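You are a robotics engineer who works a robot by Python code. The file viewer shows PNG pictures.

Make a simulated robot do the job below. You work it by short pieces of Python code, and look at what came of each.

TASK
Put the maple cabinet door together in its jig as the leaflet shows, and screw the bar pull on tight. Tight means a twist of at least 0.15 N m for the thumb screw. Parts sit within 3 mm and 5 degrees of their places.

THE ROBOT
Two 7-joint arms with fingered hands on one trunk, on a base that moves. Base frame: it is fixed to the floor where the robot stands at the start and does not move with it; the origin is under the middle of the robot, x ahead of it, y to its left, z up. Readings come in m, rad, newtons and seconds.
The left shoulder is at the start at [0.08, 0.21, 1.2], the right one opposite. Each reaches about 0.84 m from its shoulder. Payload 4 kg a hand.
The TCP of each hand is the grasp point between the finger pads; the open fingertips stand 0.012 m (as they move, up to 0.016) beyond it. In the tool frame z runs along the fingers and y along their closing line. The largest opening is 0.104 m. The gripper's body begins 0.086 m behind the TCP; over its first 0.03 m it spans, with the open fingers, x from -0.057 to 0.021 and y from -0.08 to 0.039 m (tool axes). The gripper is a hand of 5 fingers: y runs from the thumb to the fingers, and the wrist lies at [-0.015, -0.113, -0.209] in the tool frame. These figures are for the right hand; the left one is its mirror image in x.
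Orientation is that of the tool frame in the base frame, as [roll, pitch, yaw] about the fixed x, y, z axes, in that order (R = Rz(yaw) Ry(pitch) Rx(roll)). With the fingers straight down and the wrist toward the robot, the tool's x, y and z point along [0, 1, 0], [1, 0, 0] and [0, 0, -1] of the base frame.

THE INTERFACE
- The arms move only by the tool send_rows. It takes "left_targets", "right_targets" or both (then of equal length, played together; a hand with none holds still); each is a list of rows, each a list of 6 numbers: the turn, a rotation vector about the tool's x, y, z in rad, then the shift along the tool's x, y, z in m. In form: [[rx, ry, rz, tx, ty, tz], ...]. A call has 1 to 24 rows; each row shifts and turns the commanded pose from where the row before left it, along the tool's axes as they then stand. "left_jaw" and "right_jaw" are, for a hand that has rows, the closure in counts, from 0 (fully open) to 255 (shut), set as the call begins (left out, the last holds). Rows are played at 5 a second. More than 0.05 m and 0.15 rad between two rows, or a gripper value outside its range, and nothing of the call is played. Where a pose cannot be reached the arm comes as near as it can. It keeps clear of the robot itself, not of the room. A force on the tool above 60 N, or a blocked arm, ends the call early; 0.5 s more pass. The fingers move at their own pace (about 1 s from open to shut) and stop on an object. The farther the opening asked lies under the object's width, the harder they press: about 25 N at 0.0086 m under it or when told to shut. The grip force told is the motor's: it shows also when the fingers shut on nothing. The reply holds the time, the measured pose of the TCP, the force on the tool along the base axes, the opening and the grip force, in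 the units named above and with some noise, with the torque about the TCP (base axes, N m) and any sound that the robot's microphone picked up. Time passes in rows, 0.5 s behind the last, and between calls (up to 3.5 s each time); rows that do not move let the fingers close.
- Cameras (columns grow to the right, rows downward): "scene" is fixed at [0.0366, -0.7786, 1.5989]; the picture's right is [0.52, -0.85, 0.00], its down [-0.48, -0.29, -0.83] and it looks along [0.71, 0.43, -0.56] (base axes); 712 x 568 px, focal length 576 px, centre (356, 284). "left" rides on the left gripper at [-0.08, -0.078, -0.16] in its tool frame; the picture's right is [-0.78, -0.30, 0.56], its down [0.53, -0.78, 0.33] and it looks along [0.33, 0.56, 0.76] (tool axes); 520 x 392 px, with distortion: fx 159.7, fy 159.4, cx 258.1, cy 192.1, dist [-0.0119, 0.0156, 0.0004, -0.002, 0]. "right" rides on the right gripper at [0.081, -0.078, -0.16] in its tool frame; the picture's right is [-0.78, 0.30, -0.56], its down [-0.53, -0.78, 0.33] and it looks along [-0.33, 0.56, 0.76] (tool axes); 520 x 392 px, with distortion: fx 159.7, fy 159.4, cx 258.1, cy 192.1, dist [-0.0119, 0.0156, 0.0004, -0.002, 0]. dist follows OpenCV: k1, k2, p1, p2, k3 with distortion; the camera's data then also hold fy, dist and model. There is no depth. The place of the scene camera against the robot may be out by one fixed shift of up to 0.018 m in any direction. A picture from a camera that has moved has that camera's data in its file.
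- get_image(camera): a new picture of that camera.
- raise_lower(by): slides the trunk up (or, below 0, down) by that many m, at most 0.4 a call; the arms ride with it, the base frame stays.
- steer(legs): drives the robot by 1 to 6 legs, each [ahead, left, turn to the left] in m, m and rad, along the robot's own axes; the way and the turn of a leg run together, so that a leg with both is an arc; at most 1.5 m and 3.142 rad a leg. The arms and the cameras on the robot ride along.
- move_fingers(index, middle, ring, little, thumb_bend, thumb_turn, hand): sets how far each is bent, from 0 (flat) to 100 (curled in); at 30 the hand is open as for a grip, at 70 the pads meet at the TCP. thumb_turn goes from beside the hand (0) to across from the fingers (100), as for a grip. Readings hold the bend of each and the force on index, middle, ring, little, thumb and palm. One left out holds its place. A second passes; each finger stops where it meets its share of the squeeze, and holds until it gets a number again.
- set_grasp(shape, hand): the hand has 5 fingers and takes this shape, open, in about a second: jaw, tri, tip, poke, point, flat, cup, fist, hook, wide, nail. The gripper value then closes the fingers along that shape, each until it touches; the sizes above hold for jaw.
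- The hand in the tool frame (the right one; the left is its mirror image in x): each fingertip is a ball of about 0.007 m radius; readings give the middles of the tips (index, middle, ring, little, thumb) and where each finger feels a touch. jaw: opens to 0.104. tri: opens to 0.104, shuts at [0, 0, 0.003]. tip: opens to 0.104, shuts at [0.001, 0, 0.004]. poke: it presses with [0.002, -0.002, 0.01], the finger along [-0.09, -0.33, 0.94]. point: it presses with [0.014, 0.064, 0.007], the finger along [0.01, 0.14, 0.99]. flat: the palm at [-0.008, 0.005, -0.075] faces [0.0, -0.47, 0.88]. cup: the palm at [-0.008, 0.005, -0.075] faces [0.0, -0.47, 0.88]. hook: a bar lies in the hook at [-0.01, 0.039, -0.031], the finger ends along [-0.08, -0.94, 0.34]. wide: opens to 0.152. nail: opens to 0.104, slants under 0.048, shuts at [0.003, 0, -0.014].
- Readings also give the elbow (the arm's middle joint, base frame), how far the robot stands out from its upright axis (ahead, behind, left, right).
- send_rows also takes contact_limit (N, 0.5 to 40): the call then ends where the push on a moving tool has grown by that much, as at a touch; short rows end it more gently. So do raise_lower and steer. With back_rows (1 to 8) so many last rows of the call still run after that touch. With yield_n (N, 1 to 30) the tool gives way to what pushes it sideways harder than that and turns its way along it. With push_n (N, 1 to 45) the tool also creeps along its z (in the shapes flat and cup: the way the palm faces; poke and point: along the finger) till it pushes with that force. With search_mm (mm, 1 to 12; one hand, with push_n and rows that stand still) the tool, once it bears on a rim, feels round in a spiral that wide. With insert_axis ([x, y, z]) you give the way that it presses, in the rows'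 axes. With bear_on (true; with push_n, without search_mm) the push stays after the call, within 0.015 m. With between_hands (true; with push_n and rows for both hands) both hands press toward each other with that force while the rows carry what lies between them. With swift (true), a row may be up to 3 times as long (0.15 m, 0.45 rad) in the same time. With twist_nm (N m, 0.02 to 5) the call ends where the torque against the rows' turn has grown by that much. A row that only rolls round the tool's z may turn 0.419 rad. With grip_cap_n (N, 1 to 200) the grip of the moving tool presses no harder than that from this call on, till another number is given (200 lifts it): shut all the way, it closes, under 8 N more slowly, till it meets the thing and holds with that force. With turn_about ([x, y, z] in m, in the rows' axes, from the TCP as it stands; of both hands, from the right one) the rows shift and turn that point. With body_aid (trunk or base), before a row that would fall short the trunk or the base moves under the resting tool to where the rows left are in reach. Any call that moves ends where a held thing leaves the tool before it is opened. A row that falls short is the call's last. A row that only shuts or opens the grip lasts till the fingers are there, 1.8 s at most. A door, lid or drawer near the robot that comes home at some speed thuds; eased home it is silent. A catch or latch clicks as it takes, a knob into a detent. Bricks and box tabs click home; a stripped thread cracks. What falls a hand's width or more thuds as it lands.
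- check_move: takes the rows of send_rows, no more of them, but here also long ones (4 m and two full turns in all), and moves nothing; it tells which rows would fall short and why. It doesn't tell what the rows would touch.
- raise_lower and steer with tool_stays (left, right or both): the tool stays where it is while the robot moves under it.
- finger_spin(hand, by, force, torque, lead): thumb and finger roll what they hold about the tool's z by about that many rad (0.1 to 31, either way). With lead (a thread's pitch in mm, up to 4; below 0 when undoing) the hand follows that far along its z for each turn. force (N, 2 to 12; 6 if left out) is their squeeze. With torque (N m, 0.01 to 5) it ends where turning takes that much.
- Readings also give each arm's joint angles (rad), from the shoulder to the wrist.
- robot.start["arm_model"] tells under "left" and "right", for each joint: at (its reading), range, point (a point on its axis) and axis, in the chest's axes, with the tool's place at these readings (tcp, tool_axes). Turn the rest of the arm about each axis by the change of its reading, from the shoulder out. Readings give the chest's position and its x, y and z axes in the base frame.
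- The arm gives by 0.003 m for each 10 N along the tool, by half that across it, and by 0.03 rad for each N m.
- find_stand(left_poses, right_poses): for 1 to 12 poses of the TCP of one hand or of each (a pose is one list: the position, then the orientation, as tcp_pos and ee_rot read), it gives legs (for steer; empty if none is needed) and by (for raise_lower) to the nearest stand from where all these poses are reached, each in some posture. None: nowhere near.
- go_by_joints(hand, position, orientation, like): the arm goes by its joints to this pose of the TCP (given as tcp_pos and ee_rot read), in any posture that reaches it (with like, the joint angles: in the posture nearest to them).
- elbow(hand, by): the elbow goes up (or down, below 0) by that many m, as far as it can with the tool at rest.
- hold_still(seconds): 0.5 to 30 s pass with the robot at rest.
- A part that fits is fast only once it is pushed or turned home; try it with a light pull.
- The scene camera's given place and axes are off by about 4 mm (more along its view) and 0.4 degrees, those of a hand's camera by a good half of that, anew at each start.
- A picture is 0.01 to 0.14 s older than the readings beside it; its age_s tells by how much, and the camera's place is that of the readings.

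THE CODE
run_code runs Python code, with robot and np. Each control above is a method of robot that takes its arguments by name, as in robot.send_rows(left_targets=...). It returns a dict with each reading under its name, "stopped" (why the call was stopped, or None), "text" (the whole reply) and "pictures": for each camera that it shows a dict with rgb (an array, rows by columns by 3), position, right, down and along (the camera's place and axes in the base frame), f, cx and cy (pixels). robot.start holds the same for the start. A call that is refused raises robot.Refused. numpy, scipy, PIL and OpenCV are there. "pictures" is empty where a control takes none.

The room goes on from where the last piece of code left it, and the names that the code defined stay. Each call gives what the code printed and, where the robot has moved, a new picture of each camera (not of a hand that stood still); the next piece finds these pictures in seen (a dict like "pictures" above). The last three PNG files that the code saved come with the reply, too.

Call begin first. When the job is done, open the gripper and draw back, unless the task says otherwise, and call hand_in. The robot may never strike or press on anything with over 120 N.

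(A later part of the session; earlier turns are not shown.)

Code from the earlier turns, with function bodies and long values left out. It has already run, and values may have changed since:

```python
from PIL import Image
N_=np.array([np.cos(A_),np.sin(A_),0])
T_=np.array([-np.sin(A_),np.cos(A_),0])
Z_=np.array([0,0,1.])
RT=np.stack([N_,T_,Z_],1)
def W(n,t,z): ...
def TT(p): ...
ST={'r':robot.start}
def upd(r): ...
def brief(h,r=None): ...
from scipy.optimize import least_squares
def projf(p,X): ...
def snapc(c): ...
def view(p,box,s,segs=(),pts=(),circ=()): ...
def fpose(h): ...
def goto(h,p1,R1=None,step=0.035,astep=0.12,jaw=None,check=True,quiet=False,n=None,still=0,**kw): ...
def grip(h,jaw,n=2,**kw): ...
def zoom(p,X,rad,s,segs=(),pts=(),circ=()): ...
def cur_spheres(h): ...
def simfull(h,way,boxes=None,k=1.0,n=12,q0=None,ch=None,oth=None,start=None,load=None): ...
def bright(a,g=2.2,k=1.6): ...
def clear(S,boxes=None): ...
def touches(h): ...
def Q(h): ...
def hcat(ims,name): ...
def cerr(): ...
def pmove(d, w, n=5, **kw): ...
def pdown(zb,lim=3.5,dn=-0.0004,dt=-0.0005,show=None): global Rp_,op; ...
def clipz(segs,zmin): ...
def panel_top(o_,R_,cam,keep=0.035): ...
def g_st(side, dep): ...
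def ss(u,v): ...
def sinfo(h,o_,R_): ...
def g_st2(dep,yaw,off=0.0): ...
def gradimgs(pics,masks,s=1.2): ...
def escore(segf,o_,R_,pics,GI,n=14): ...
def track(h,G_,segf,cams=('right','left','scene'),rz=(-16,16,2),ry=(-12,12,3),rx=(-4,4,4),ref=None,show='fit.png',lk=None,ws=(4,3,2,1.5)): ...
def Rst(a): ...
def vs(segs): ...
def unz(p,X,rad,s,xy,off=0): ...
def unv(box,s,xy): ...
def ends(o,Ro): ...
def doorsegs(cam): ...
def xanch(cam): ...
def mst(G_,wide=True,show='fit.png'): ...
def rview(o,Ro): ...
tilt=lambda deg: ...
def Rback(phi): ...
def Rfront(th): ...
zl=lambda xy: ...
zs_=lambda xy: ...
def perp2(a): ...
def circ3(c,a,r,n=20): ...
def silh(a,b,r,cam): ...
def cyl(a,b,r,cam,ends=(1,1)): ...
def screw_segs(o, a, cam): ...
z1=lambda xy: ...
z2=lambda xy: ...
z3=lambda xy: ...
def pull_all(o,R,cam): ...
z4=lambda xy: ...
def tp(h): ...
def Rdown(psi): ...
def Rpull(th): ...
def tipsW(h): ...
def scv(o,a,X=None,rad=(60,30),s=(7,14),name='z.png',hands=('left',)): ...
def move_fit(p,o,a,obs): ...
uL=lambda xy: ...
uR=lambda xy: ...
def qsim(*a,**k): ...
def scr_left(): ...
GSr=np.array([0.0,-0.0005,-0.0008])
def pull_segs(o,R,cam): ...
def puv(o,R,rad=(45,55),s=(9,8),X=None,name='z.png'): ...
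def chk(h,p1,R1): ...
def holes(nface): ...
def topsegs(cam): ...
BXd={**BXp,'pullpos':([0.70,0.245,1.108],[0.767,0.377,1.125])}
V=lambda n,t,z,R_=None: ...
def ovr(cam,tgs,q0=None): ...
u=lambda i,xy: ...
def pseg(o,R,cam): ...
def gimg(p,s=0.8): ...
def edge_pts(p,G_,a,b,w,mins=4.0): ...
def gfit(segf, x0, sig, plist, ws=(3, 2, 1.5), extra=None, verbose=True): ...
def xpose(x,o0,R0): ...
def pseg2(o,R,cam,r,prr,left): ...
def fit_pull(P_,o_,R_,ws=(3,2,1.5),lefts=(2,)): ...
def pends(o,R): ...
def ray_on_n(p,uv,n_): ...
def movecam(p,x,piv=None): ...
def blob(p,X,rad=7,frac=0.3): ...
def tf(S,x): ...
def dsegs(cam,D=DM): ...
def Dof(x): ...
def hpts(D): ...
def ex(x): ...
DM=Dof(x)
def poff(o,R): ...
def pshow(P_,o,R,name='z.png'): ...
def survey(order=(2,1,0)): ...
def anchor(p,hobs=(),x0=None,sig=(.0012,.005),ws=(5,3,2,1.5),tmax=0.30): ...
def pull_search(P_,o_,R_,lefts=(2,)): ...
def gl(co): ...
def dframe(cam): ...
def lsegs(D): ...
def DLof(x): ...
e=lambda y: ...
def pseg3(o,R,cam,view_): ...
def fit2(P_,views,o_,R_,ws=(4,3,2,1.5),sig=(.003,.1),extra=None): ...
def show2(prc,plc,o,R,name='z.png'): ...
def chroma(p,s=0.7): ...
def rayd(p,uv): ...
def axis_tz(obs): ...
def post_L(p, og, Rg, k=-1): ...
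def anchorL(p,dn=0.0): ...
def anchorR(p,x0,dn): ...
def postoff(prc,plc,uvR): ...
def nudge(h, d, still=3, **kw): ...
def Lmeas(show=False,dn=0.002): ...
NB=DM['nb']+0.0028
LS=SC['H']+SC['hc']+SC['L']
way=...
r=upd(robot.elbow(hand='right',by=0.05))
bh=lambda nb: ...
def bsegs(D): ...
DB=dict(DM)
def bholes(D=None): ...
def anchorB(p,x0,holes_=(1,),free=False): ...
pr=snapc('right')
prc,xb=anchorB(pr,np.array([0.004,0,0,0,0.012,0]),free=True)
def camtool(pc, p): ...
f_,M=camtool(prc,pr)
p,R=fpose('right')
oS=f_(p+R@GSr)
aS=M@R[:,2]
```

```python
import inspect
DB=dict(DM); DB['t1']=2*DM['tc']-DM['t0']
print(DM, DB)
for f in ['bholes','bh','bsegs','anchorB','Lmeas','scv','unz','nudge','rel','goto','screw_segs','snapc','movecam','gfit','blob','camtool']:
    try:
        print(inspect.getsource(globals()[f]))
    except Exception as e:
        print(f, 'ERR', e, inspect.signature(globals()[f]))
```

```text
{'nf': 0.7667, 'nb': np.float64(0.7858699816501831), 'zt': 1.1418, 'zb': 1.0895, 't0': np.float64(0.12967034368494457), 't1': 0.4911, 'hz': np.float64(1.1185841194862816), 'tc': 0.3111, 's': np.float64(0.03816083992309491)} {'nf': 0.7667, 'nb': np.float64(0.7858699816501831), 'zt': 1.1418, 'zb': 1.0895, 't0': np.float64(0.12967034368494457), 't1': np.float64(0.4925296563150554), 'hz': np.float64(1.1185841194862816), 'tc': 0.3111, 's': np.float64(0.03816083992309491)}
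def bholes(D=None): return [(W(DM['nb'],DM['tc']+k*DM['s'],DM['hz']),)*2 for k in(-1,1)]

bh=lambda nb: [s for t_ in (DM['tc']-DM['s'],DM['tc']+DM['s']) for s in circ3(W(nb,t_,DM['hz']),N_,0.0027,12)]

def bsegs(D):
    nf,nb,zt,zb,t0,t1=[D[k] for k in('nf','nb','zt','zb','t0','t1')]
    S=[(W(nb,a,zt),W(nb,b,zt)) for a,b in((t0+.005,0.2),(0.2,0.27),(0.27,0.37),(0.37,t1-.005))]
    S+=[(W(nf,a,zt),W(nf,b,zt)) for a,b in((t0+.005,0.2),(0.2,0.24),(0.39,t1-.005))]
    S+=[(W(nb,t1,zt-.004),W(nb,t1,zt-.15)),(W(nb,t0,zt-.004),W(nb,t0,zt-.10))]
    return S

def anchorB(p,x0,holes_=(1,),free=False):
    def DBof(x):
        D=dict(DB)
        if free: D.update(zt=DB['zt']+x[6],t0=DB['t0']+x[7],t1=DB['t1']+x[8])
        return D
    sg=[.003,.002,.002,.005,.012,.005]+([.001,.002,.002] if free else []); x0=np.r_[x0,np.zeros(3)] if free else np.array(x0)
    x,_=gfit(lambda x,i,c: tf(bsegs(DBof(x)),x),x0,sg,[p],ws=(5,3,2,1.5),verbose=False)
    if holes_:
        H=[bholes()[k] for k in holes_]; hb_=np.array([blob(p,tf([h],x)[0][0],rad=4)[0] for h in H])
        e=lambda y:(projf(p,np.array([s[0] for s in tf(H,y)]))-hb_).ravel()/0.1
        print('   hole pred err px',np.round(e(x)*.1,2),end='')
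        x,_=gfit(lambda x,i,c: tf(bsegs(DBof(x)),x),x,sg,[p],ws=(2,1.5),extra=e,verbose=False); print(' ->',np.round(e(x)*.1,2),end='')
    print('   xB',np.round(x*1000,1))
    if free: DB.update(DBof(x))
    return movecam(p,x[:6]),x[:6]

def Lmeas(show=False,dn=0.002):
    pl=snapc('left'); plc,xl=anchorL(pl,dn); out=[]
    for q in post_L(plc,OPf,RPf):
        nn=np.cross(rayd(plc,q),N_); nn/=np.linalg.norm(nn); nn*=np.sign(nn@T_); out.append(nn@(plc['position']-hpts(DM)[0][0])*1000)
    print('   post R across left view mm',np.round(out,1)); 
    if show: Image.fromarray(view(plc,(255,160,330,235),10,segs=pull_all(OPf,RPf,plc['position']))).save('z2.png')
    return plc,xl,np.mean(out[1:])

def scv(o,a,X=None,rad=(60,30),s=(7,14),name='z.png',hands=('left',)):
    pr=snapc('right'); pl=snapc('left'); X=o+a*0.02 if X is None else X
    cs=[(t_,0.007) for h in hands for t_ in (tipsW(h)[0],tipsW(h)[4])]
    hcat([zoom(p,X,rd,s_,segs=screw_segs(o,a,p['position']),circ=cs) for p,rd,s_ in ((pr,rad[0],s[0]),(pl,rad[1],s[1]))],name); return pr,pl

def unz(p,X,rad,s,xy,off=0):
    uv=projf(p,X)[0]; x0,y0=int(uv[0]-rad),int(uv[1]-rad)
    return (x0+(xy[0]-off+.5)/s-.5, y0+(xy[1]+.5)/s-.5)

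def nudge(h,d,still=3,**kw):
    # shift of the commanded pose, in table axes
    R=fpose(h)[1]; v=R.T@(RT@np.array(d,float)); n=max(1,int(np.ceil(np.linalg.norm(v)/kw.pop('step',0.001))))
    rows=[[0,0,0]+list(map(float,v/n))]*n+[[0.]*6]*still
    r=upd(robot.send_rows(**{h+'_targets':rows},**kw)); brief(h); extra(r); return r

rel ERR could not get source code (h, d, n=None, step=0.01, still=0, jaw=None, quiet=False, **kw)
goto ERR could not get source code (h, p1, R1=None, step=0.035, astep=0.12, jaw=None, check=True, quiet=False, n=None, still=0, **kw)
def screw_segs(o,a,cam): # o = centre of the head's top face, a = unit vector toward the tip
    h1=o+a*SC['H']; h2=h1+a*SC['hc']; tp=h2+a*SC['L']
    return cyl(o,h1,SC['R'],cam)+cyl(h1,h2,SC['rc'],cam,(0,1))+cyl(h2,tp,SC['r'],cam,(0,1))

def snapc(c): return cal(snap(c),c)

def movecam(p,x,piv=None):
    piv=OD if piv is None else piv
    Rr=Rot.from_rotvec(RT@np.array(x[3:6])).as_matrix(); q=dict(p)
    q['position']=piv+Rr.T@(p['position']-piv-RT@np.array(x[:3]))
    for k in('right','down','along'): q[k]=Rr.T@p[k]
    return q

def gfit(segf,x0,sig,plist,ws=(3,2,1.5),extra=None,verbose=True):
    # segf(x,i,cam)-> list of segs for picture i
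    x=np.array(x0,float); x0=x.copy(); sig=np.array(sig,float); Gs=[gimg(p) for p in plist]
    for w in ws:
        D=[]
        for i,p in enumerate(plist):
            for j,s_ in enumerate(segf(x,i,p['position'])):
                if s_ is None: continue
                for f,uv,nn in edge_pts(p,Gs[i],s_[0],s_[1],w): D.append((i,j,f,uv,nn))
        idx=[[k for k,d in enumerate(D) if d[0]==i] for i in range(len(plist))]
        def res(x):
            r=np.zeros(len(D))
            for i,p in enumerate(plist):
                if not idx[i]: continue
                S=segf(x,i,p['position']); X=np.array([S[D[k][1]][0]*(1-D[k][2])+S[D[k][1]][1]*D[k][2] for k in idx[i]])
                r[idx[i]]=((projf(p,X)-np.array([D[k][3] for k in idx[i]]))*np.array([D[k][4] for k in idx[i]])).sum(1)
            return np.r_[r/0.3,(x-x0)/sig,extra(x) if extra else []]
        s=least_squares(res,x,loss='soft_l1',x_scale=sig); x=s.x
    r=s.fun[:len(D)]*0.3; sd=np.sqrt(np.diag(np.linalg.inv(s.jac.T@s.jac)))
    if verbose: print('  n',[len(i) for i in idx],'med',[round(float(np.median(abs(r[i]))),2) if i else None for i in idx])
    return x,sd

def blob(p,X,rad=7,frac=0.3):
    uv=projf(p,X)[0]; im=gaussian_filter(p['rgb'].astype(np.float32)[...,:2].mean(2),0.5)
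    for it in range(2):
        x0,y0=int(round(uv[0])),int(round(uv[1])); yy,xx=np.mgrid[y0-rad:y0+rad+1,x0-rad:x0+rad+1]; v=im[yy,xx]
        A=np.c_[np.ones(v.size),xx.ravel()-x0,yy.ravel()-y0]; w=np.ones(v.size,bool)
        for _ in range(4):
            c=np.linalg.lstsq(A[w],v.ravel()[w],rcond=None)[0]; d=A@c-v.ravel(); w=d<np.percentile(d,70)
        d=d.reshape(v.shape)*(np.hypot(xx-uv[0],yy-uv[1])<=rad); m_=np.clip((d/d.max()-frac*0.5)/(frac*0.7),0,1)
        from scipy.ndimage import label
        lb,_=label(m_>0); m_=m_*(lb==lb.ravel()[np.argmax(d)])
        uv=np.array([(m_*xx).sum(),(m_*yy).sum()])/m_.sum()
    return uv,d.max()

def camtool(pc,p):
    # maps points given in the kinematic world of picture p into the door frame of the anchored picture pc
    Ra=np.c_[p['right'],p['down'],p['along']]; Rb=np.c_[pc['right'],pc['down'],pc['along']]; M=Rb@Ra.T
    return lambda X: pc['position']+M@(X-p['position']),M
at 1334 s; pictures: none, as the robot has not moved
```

```python
brief('left'); brief('right'); touches('right')
pr=snapc('right'); ps=snapc('scene'); pl=snapc('left')
P,R=fpose('right'); o=P+R@GSr; a=R[:,2]
print(TT(o),RT.T@a, TT(o+a*LS), TT(pr['position']))
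Image.fromarray(pr['rgb']).resize((1560,1176),Image.BICUBIC).save('a.png')
Image.fromarray(view(pr,(200,140,330,230),11,segs=screw_segs(o,a,pr['position'])+bh(DM['nb']+0.0035)+bsegs(DB))).save('b.png')
Image.fromarray(view(pr,(200,140,330,230),11)).save('c.png')
```

```text
left T [0.7369 0.3102 1.122 ] z [ 0.402 -0.014 -0.916] y [ 0.915 -0.03   0.402] F [ 0.9  0.4 -1.7] M [-0.    0.01  0.04] op 0.0072 gf 14.2 | stop: None
right T [0.8368 0.2733 1.1192] z [-1.     0.006 -0.002] y [ 0.006  0.745 -0.667] F [-0.3 -0.4 -0.3] M [0.01 0.02 0.  ] op 0.0164 gf 4.1 | stop: None
[0.8374 0.2723 1.119 ] [-1.      0.0062 -0.0021] [0.8006 0.2726 1.1189] [0.9955 0.2669 1.2289]
at 1334 s; pictures: a.png, b.png, c.png
```

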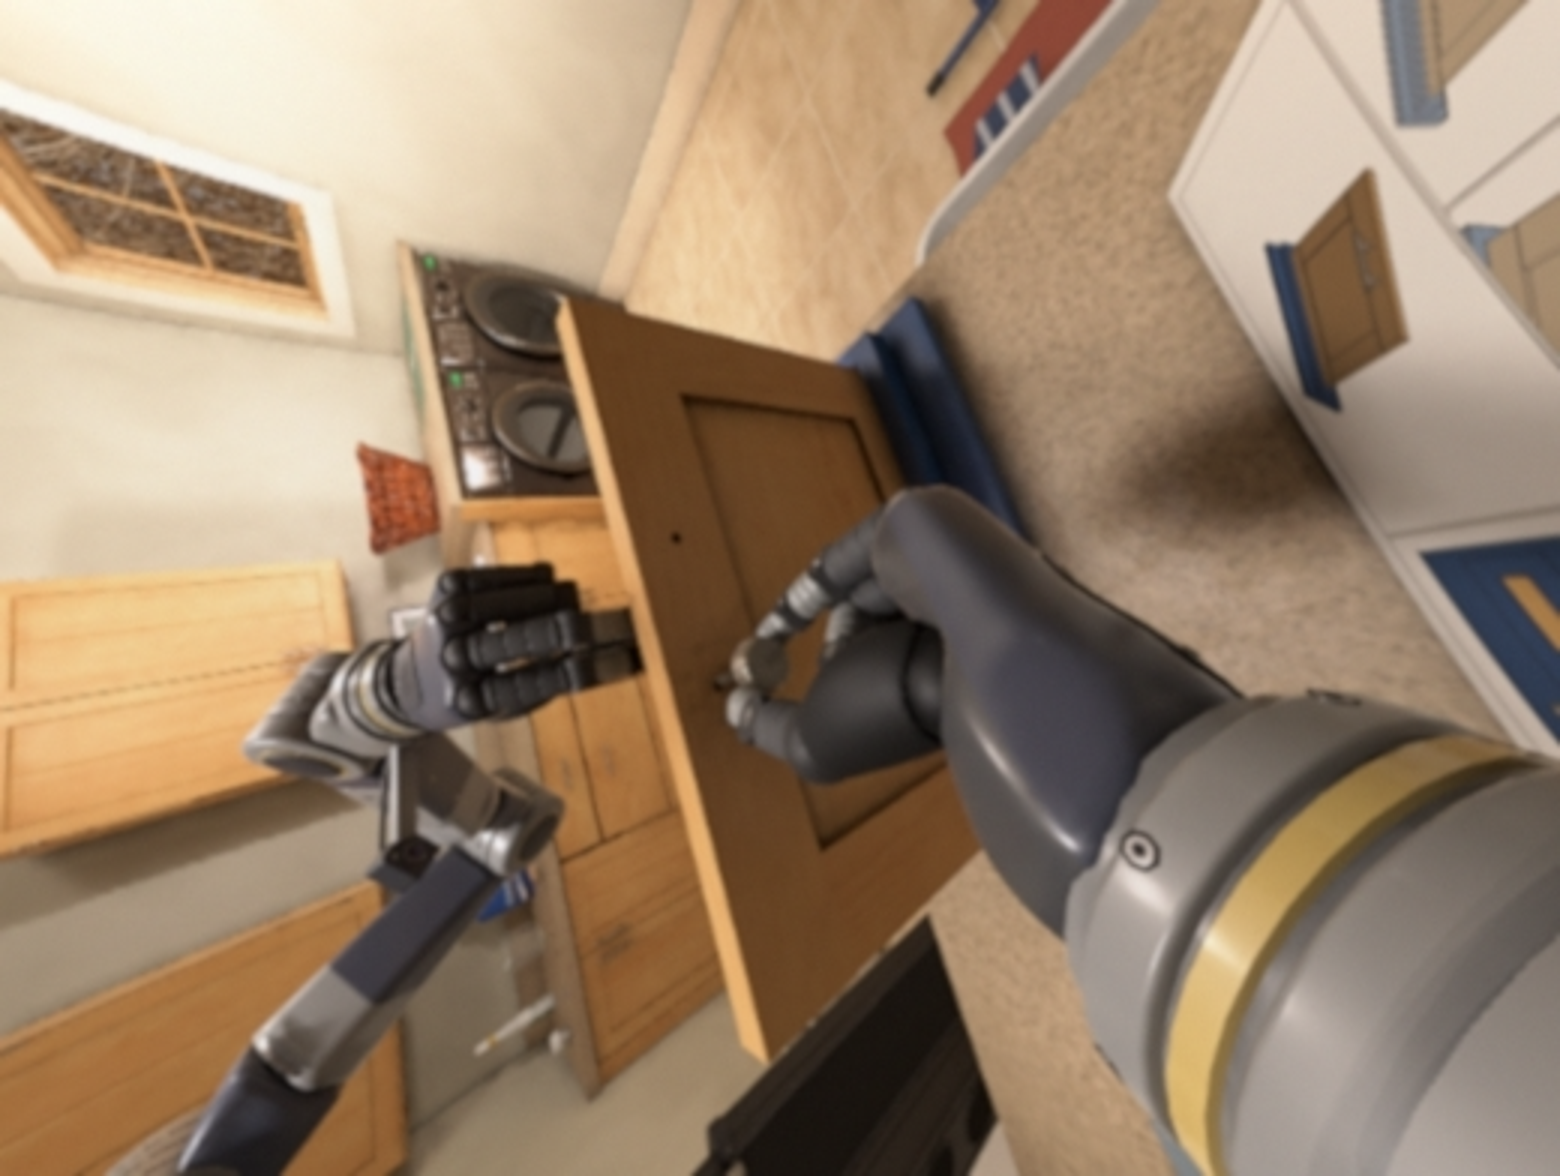

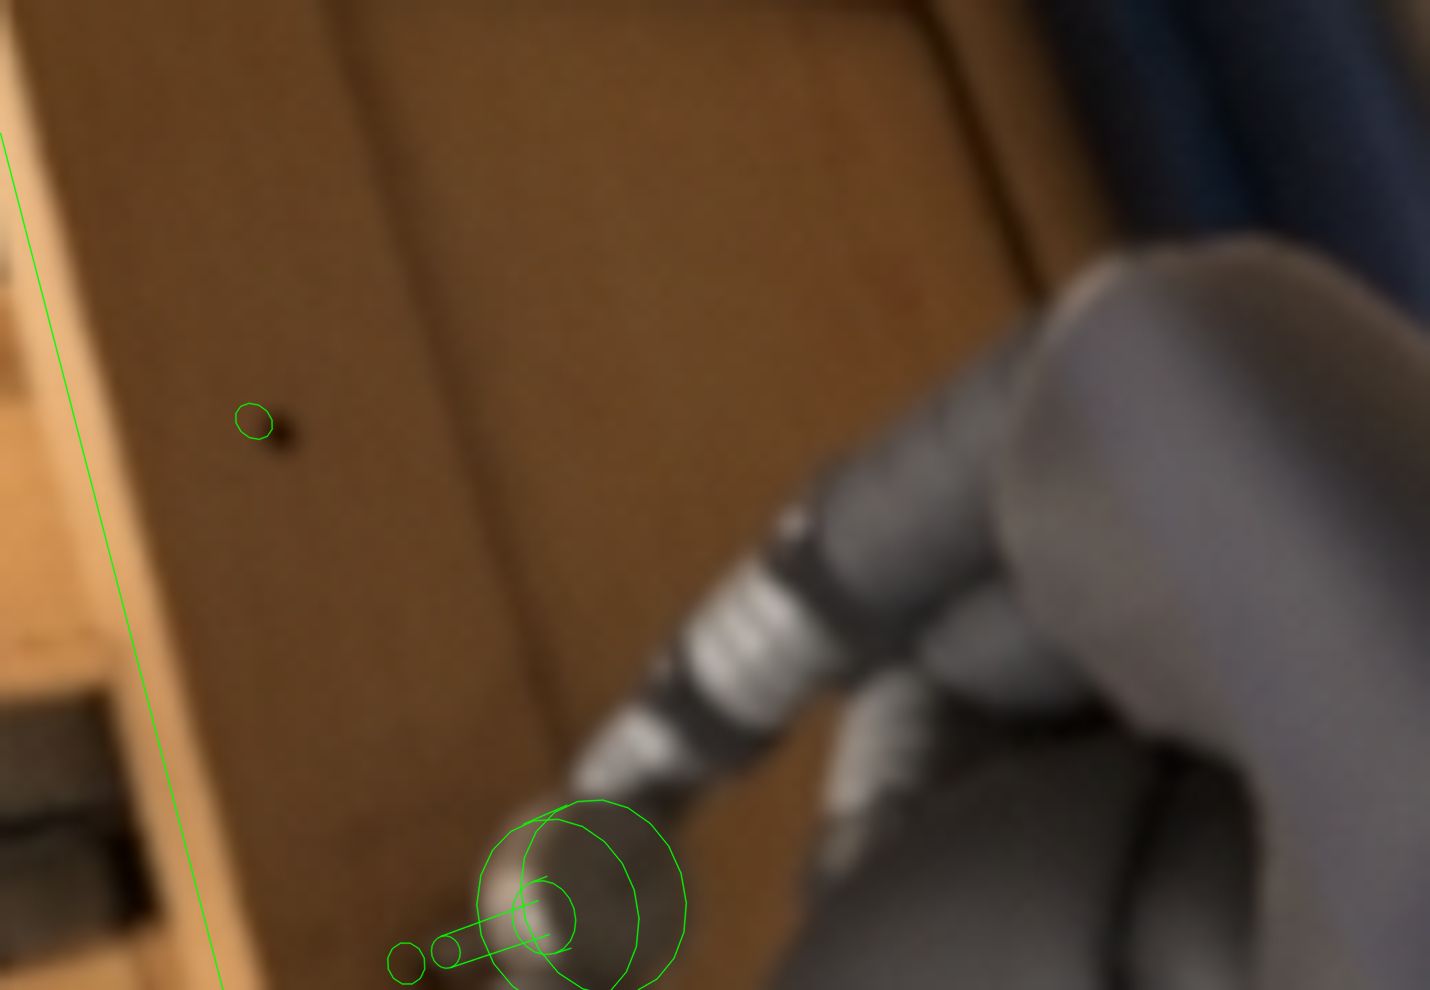

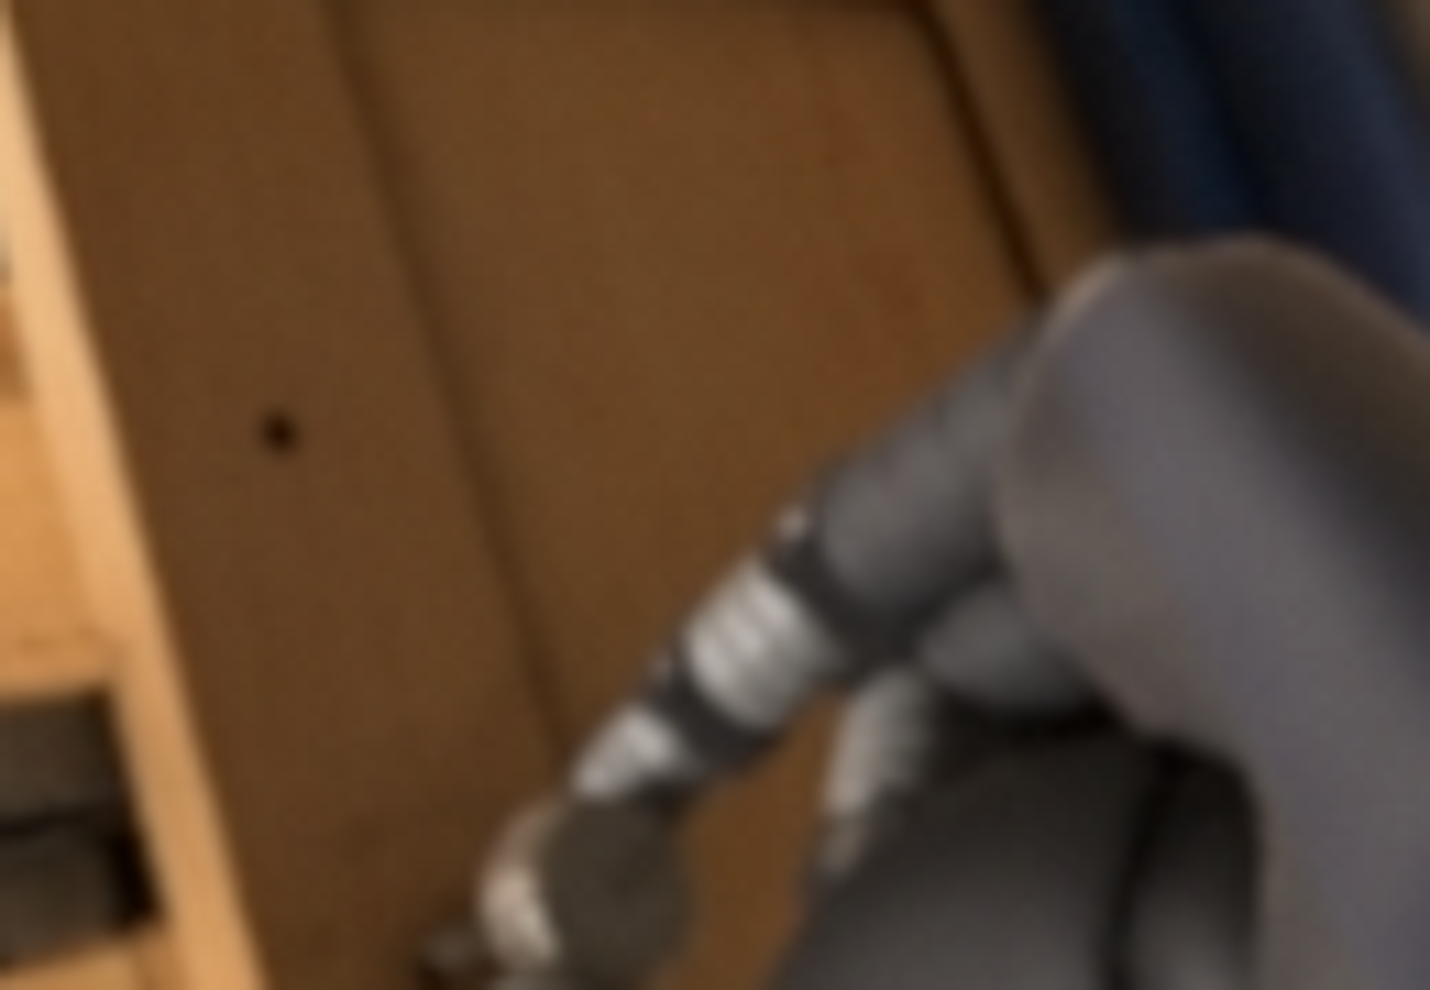

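```python
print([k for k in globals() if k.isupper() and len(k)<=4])
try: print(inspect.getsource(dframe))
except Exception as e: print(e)
nb=DM['nb']+0.0035
pts={'TLb':W(nb,DB['t1'],DB['zt']),'TRb':W(nb,DB['t0'],DB['zt']),'oL':W(nb,DB['t1']-0.0523,DB['zb']),'oR':W(nb,DB['t0']+0.0523,DB['zb'])}
ims=[zoom(pr,X,14,14,circ=[(X,0.001)]) for X in pts.values()]
hcat(ims,'a.png')
X=o+a*LS
hcat([zoom(pr,X,16,24),zoom(pr,X,16,24,segs=screw_segs(o,a,pr['position'])+bh(nb))],'b.png')
hcat([zoom(ps,X,40,10),zoom(ps,X,40,10,segs=screw_segs(o,a,ps['position'])+bh(nb)+bsegs(DB))],'c.png')
```

```text
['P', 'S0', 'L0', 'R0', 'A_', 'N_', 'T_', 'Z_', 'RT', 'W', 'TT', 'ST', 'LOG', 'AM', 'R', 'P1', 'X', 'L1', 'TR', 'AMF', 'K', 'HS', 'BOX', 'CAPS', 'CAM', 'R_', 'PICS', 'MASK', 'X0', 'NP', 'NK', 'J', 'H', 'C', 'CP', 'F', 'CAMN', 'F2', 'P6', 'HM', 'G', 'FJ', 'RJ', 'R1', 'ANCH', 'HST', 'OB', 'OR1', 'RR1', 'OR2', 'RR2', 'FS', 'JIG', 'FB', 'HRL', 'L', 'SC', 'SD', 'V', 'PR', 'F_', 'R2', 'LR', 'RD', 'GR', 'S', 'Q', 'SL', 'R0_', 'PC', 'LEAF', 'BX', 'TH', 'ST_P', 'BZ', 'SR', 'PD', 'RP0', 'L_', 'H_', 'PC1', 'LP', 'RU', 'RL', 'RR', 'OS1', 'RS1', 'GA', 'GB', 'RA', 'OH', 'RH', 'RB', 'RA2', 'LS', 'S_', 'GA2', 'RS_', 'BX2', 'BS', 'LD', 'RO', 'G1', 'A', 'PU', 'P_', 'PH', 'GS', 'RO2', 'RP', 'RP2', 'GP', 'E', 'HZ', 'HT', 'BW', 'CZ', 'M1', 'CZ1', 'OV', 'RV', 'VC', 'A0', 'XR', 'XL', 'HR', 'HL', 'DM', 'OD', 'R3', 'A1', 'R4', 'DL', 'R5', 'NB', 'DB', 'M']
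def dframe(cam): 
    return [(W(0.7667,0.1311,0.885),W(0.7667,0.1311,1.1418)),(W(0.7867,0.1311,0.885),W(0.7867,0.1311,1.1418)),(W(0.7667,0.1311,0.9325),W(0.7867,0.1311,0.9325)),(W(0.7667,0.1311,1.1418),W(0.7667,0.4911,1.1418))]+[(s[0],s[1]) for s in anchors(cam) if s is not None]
at 1334 s; pictures: a.png, b.png, c.png
```

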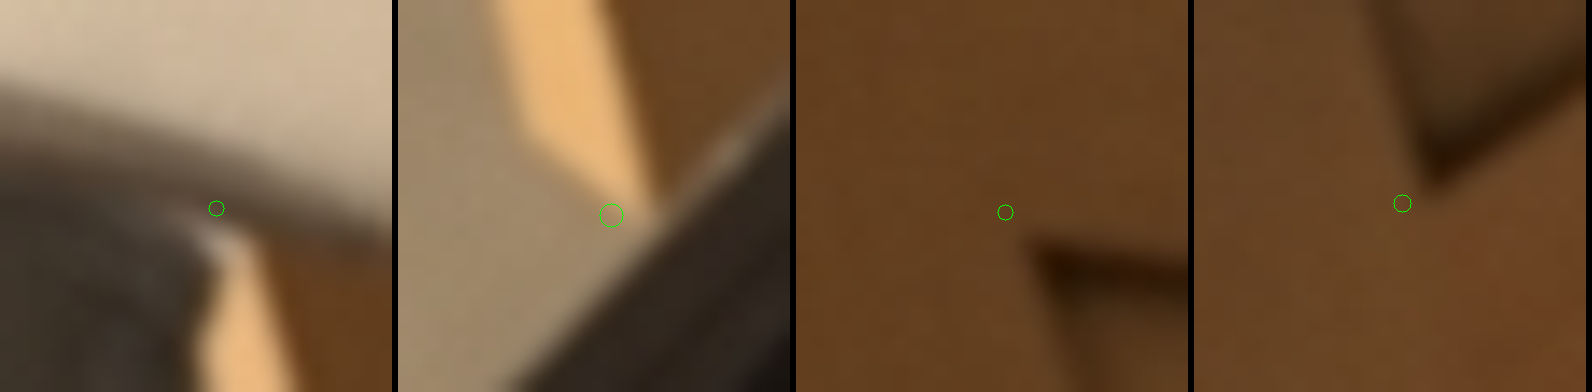

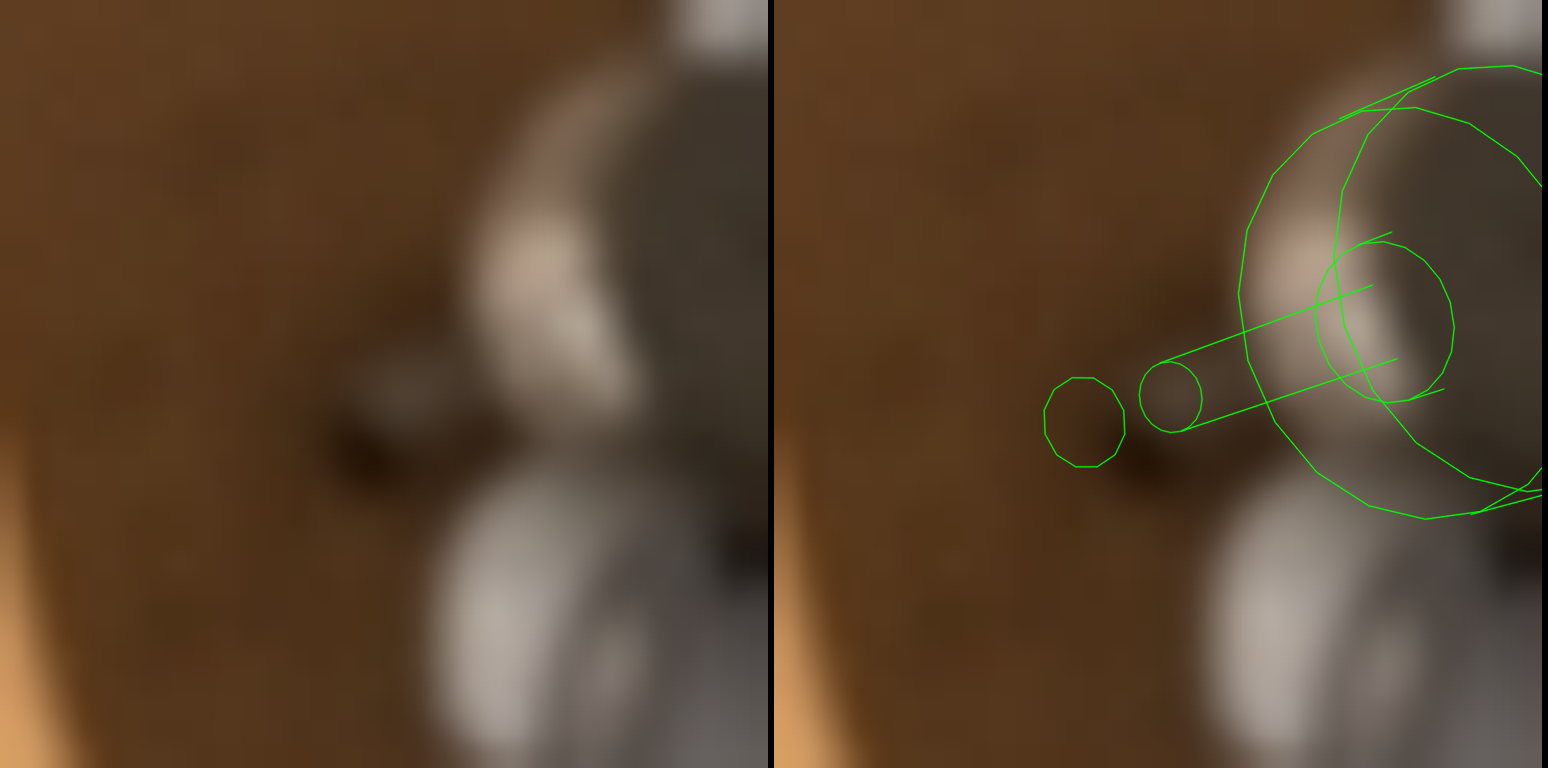

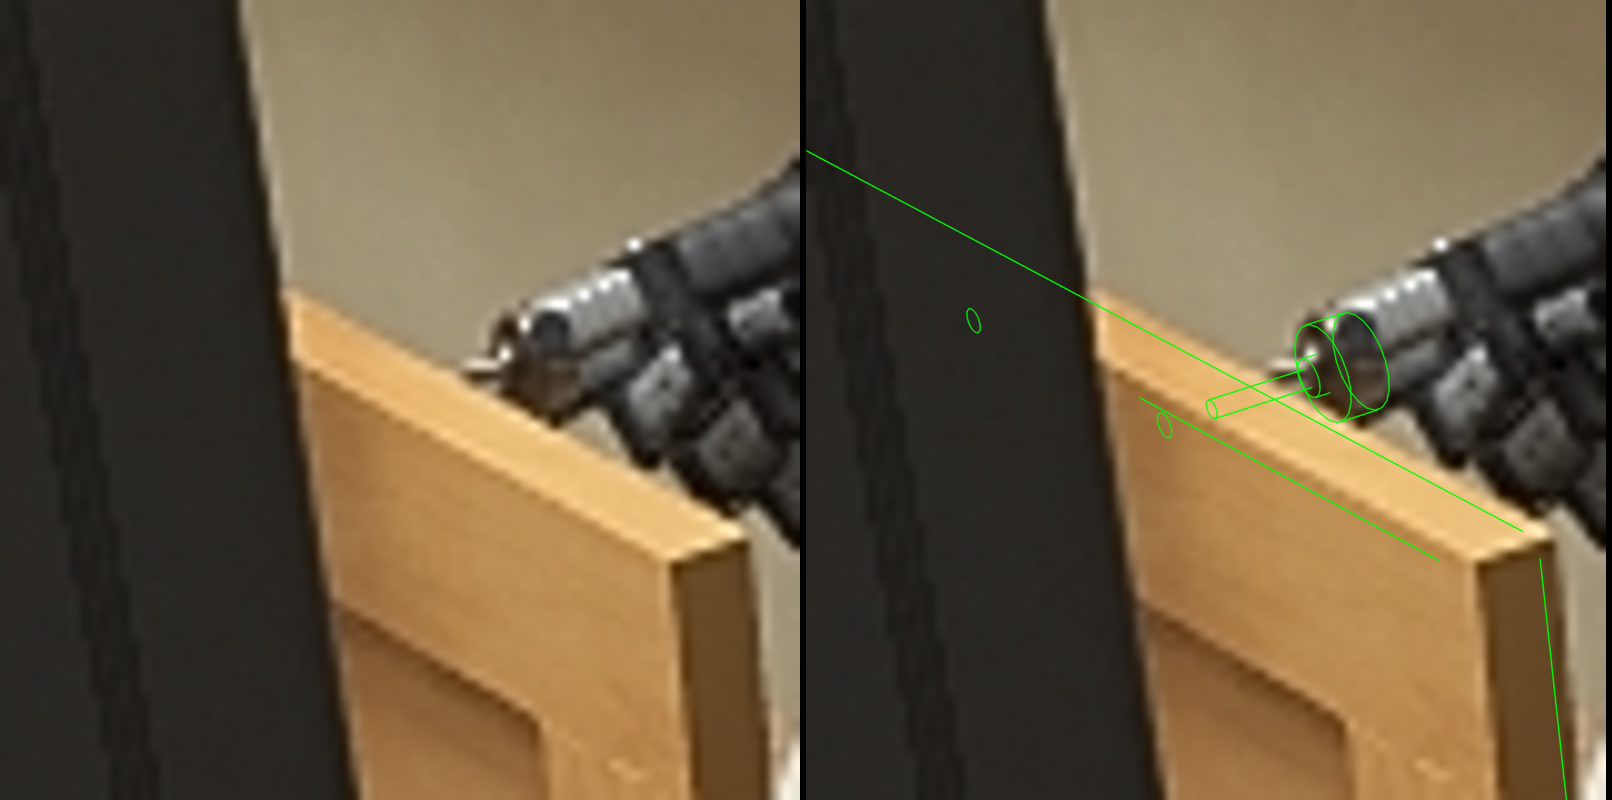

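```python
obs={'TLb':(243,238),'TRb':(264,218),'oL':(234,240),'oR':(238,192)}
UV={k:np.array(unz(pr,pts[k],14,14,obs[k])) for k in obs}
hL=W(nb,DM['tc']+DM['s'],DM['hz']); hR=W(nb,DM['tc']-DM['s'],DM['hz'])
UV['hL']=blob(pr,hL+RT@np.array([0,0,-0.004]),rad=4)[0]; pts['hL']=hL
UV['hR']=np.array(unz(pr,o+a*LS,16,24,(375,450))); pts['hR']=hR
for k in UV: print(k,np.round(UV[k]-projf(pr,pts[k])[0],2))
def pnp(p,pts,UV,sg=(.004,.004,.004,.015,.015,.015),wt=None,dims=True):
    ks=list(UV)
    def res(x):
        pc=movecam(p,x[:6]); r=[]
        for k in ks:
            X=pts[k].copy()
            if dims:
                if k=='TLb': X=X+T_*x[6]
                if k=='TRb': X=X-T_*x[6]
                if k=='oL': X=X+T_*x[7]+Z_*x[8]
                if k=='oR': X=X-T_*x[7]+Z_*x[8]
            r+=list((projf(pc,X)[0]-UV[k])/(wt or {}).get(k,0.35))
        return np.r_[r,x[:6]/np.array(sg),x[6:]/np.array([.001,.002,.001])]
    s=least_squares(res,np.zeros(9),x_scale=0.001); Cv=np.linalg.inv(s.jac.T@s.jac)
    print(np.round(s.fun,1)); print('x',np.round(s.x*1000,1),'sd',np.round(np.sqrt(np.diag(Cv))*1000,1))
    return movecam(p,s.x[:6]),s.x,Cv
prc,xB,Cv=pnp(pr,pts,UV,wt={'hL':0.15,'hR':0.5})
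f_,M=camtool(prc,pr); print('tip - hole',np.round(RT.T@(f_(o+a*LS)-hR)*1000,1),'axis',RT.T@(M@a))
sm=[]
for x in np.random.multivariate_normal(xB,Cv,200):
    f2,_=camtool(movecam(pr,x[:6]),pr); sm.append(RT.T@(f2(o+a*LS)-hR)*1000)
print(np.std(sm,0))
```

```text
TLb [1.9  2.15]
TRb [3.62 0.24]
oL [1.82 2.03]
oR [ 2.11 -0.76]
hL [2.33 1.07]
hR [2.7  1.18]
[ 0.4 -0.5  0.1 -0.1  0.1  0.3  0.3  0.3 -0.4  0.3 -0.2 -0.7  0.1 -0.6 -0.8  0.2 -0.1  0.4 -0.2 -0.8  0.3]
x [ 0.5 -2.2 -3.2  2.4 -2.1  5.7 -0.2 -1.7  0.3] sd [ 0.9  0.3  0.5  2.  13.   3.1  0.8  0.7  0.5]
tip - hole [10.6  1.8  3.6] axis [-0.9999  0.0119 -0.0001]
[0.7968 0.379  0.4326]
at 1334 s; pictures: none, as the robot has not moved
```

```python
pr0,prc0,UV0=pr,prc,dict(UV)
nudge('right',[-0.006,-0.0018,-0.0035],still=3,contact_limit=2)
import cv2
def track(p,p0=None,pc0=None,UV_=None,ks=('TLb','TRb','oL','oR','hL'),r=7):
    p0=pr0 if p0 is None else p0; UV_=UV0 if UV_ is None else UV_
    g0=p0['rgb'].astype(np.float32).mean(2); g=p['rgb'].astype(np.float32).mean(2); out={}
    for k in ks:
        u0=UV_[k]; pred=projf(p,pts[k])[0]+(u0-projf(p0,pts[k])[0])
        if k in('hL','hR'):
            out[k]=blob(p,onplane_n(p,pred,TT(pts[k])[0]),rad=4)[0]; continue
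        if k in('TLb','TRb'): continue
        Tm=cv2.getRectSubPix(g0,(2*r+1,2*r+1),tuple(map(float,u0)))
        def e(x):
            I=cv2.getRectSubPix(g,(2*r+1,2*r+1),(float(pred[0]+x[0]),float(pred[1]+x[1]))); I=I-I.mean(); T0=Tm-Tm.mean()
            return float(((I/np.linalg.norm(I)-T0/np.linalg.norm(T0))**2).sum())
        gr=np.arange(-2.5,2.51,0.1); E_=np.array([[e((a_,b_)) for a_ in gr] for b_ in gr]); j,i=np.unravel_index(E_.argmin(),E_.shape)
        out[k]=pred+np.array([gr[i],gr[j]])
    return out
def onplane_n(p,uv,n):
    d=rayd(p,np.array(uv)); d=np.ravel(d); s=(n-TT(p['position'])[0])/(d@N_); return p['position']+s*d
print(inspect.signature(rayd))
pr=snapc('right'); P,R=fpose('right'); o=P+R@GSr; a=R[:,2]; X=o+a*LS
hcat([zoom(pr,X,16,24),zoom(pr,X,16,24,segs=screw_segs(o,a,pr['position']))],'b.png')
try:
    U=track(pr); 
    for k in U: print(k,np.round(U[k]-projf(pr,pts[k])[0],2))
except Exception as e: print('ERR',e)
plc,xl,off=Lmeas(True); print(xl,off)
```

```text
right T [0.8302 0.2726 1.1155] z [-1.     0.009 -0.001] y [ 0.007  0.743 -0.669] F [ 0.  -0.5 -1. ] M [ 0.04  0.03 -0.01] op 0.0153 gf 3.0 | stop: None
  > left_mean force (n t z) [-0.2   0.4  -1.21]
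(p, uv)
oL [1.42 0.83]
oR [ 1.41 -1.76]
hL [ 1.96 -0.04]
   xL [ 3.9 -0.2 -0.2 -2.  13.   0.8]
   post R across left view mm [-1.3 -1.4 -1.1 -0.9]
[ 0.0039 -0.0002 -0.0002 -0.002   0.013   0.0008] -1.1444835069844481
at 1337 s; pictures: scene, right, b.png, z2.png
```

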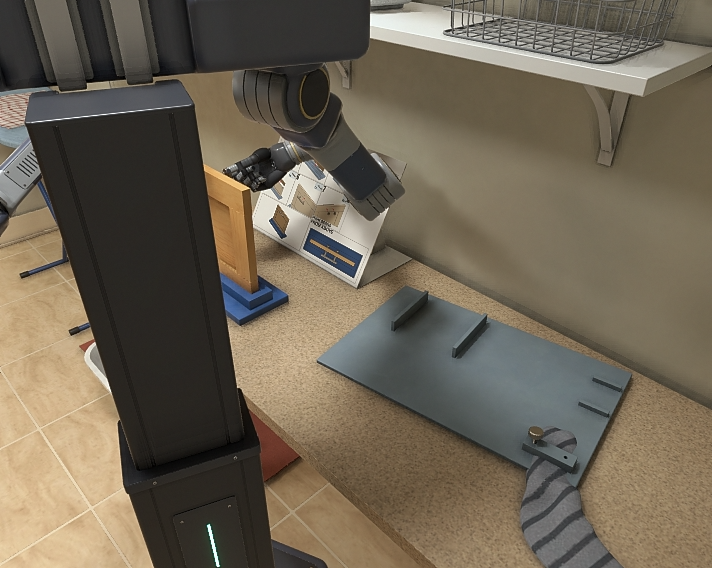

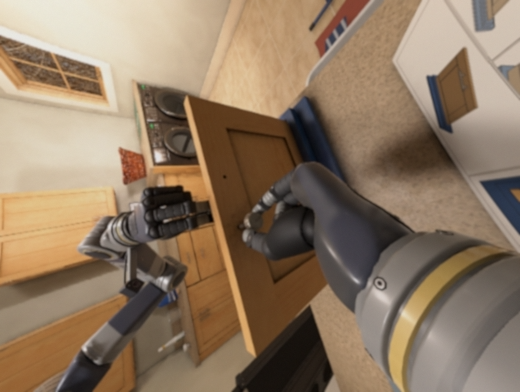

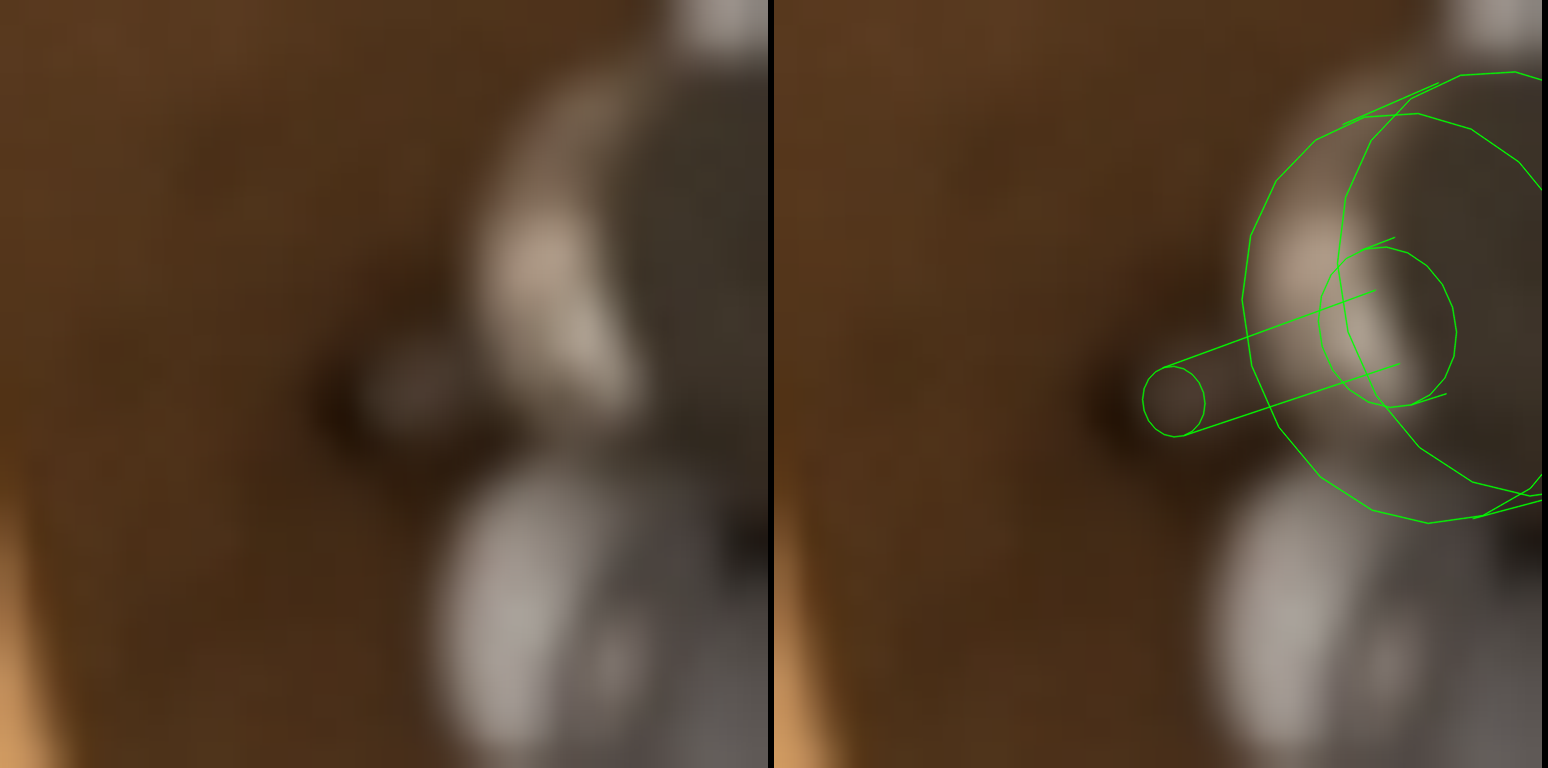

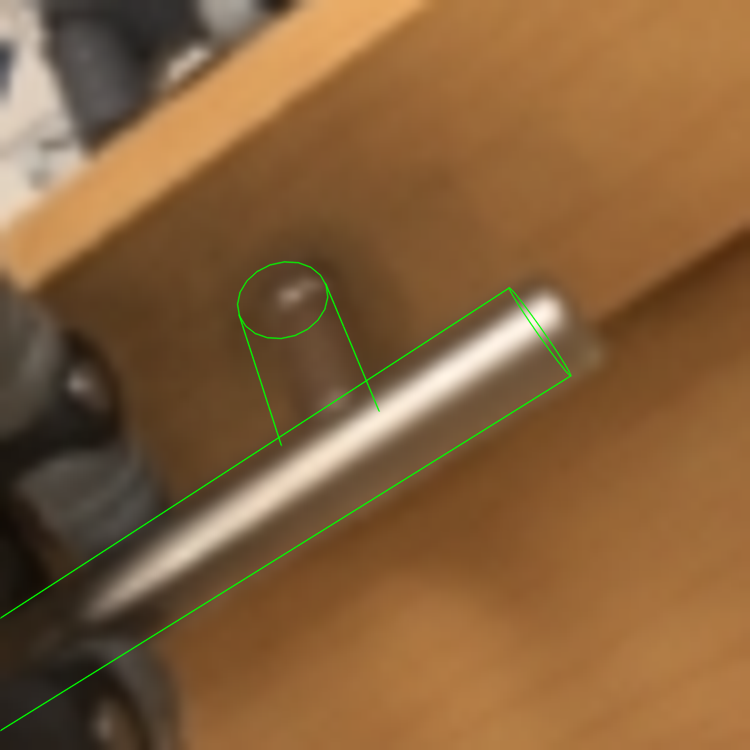

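```python
nudge('left',[0,0.001,0],still=3)
plc,xl,off=Lmeas(True); print(xl,off)
def rv(name='b.png',rad=22,s=17):
    global pr,P,R,o,a
    pr=snapc('right'); P,R=fpose('right'); o=P+R@GSr; a=R[:,2]; X=o+a*0.018
    hcat([zoom(pr,X,rad,s),zoom(pr,X,rad,s,segs=screw_segs(o,a,pr['position']))],name)
r=nudge('right',[-0.008,0,0],still=3,contact_limit=1.5,step=0.0007)
print(r['text'][:1500])
rv()
```

```text
left T [0.7374 0.3124 1.1207] z [ 0.401 -0.017 -0.916] y [ 0.916 -0.031  0.401] F [ 0.4 -0.7 -0.3] M [ 0.04 -0.02  0.01] op 0.0072 gf 13.8 | stop: None
  > left_mean force (n t z) [-0.28 -0.06 -1.2 ]
   xL [ 3.4  0.6 -0.6 -1.  12.5  1.1]
   post R across left view mm [-0.3 -0.2 -0.1  0. ]
[ 0.0034  0.0006 -0.0006 -0.001   0.0125  0.0011] -0.10356611216532192
right T [0.8219 0.2721 1.1156] z [-1.     0.007 -0.001] y [ 0.006  0.745 -0.667] F [0.5 0.4 0.8] M [ 0.03  0.02 -0.01] op 0.0185 gf 3.6 | stop: None
  > left_mean force (n t z) [-0.2   0.07 -1.04]
  > right_mean force (n t z) [-0.28 -0.03 -0.54]
time: 1340.9
left_tcp_pos: [0.7929, 0.1123, 1.1207]
left_ee_rot: [2.727, 0.003, 1.272]
left_ft_force: [0.6, -0.9, -1.1]
left_mean force: [-0.17, 0.12, -1.04]
left_torque: [0.01, -0.02, 0.02]
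left_opening: 0.0088
left_grasp_force: 13.5
left_shape: tri
left_bend: [68.0, 68.0, 100.0, 100.0, 66.0, 100.0]
left_finger forces: [5.9, 6.4, 0.0, 0.0, 12.8, 0.1]
left_fingertips: [[-0.009, 0.0113, 0.0019], [0.0088, 0.0101, 0.004], [0.0251, -0.0048, -0.0657], [0.037, -0.0058, -0.0705], [-0.0007, -0.0108, 0.0018]]
left_touch: [[-0.009, 0.006, 0.0024], [0.0081, 0.005, 0.0032], -, -, [-0.0008, -0.0047, 0.0015]]
left_joint angles: [0.283, 0.67, -0.906, 1.487, 1.117, -0.984, -0.632]
left_elbow: [0.3412, 0.1196, 1.1601]
right_tcp_pos: [0.8642, 0.0517, 1.1156]
right_ee_rot: [-1.572, -0.84, 1.305]
right_ft_force: [0.6, 0.3, 0.8]
right_mean force: [-0.28, 0.04, -0.54]
right_torque: [0.03, 0.01, -0.01]
right_opening: 0.0185
right_grasp_force: 3.6
right_shape: tip
right_bend: [63.0, 98.0, 99.0, 100.0, 62.0, 100.0]
right_finger forces: [3.8, 0.0, 0.0, 0.0, 3.5, 0.0]
right_fingertips: [[0.0006, 0.0153, 0.0045], [-0.0078, -0.0041, -0.0554], [-0.0249, -0.0058, -0.0618], [-0.0373, -0.0063, -0.0667], [0.0014, -0.0181, 0.0035]]
right_touch: [[0.0011, 0.0114, 0.0044], -, -, -, [0.0017, -0.0113, 0.0021]]
right_joint angles: [0.967, 0.778, -1.023, 1.04, 1.799, -1.543, 0.581]
right_elbow: [0.8392, -0.3236, 1.1816]
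right joints allow a turn about the tool's z of: [1.222, -1.396]
trunk travel left (down, up): [-
at 1341 s; pictures: scene, right, z2.png, b.png
```

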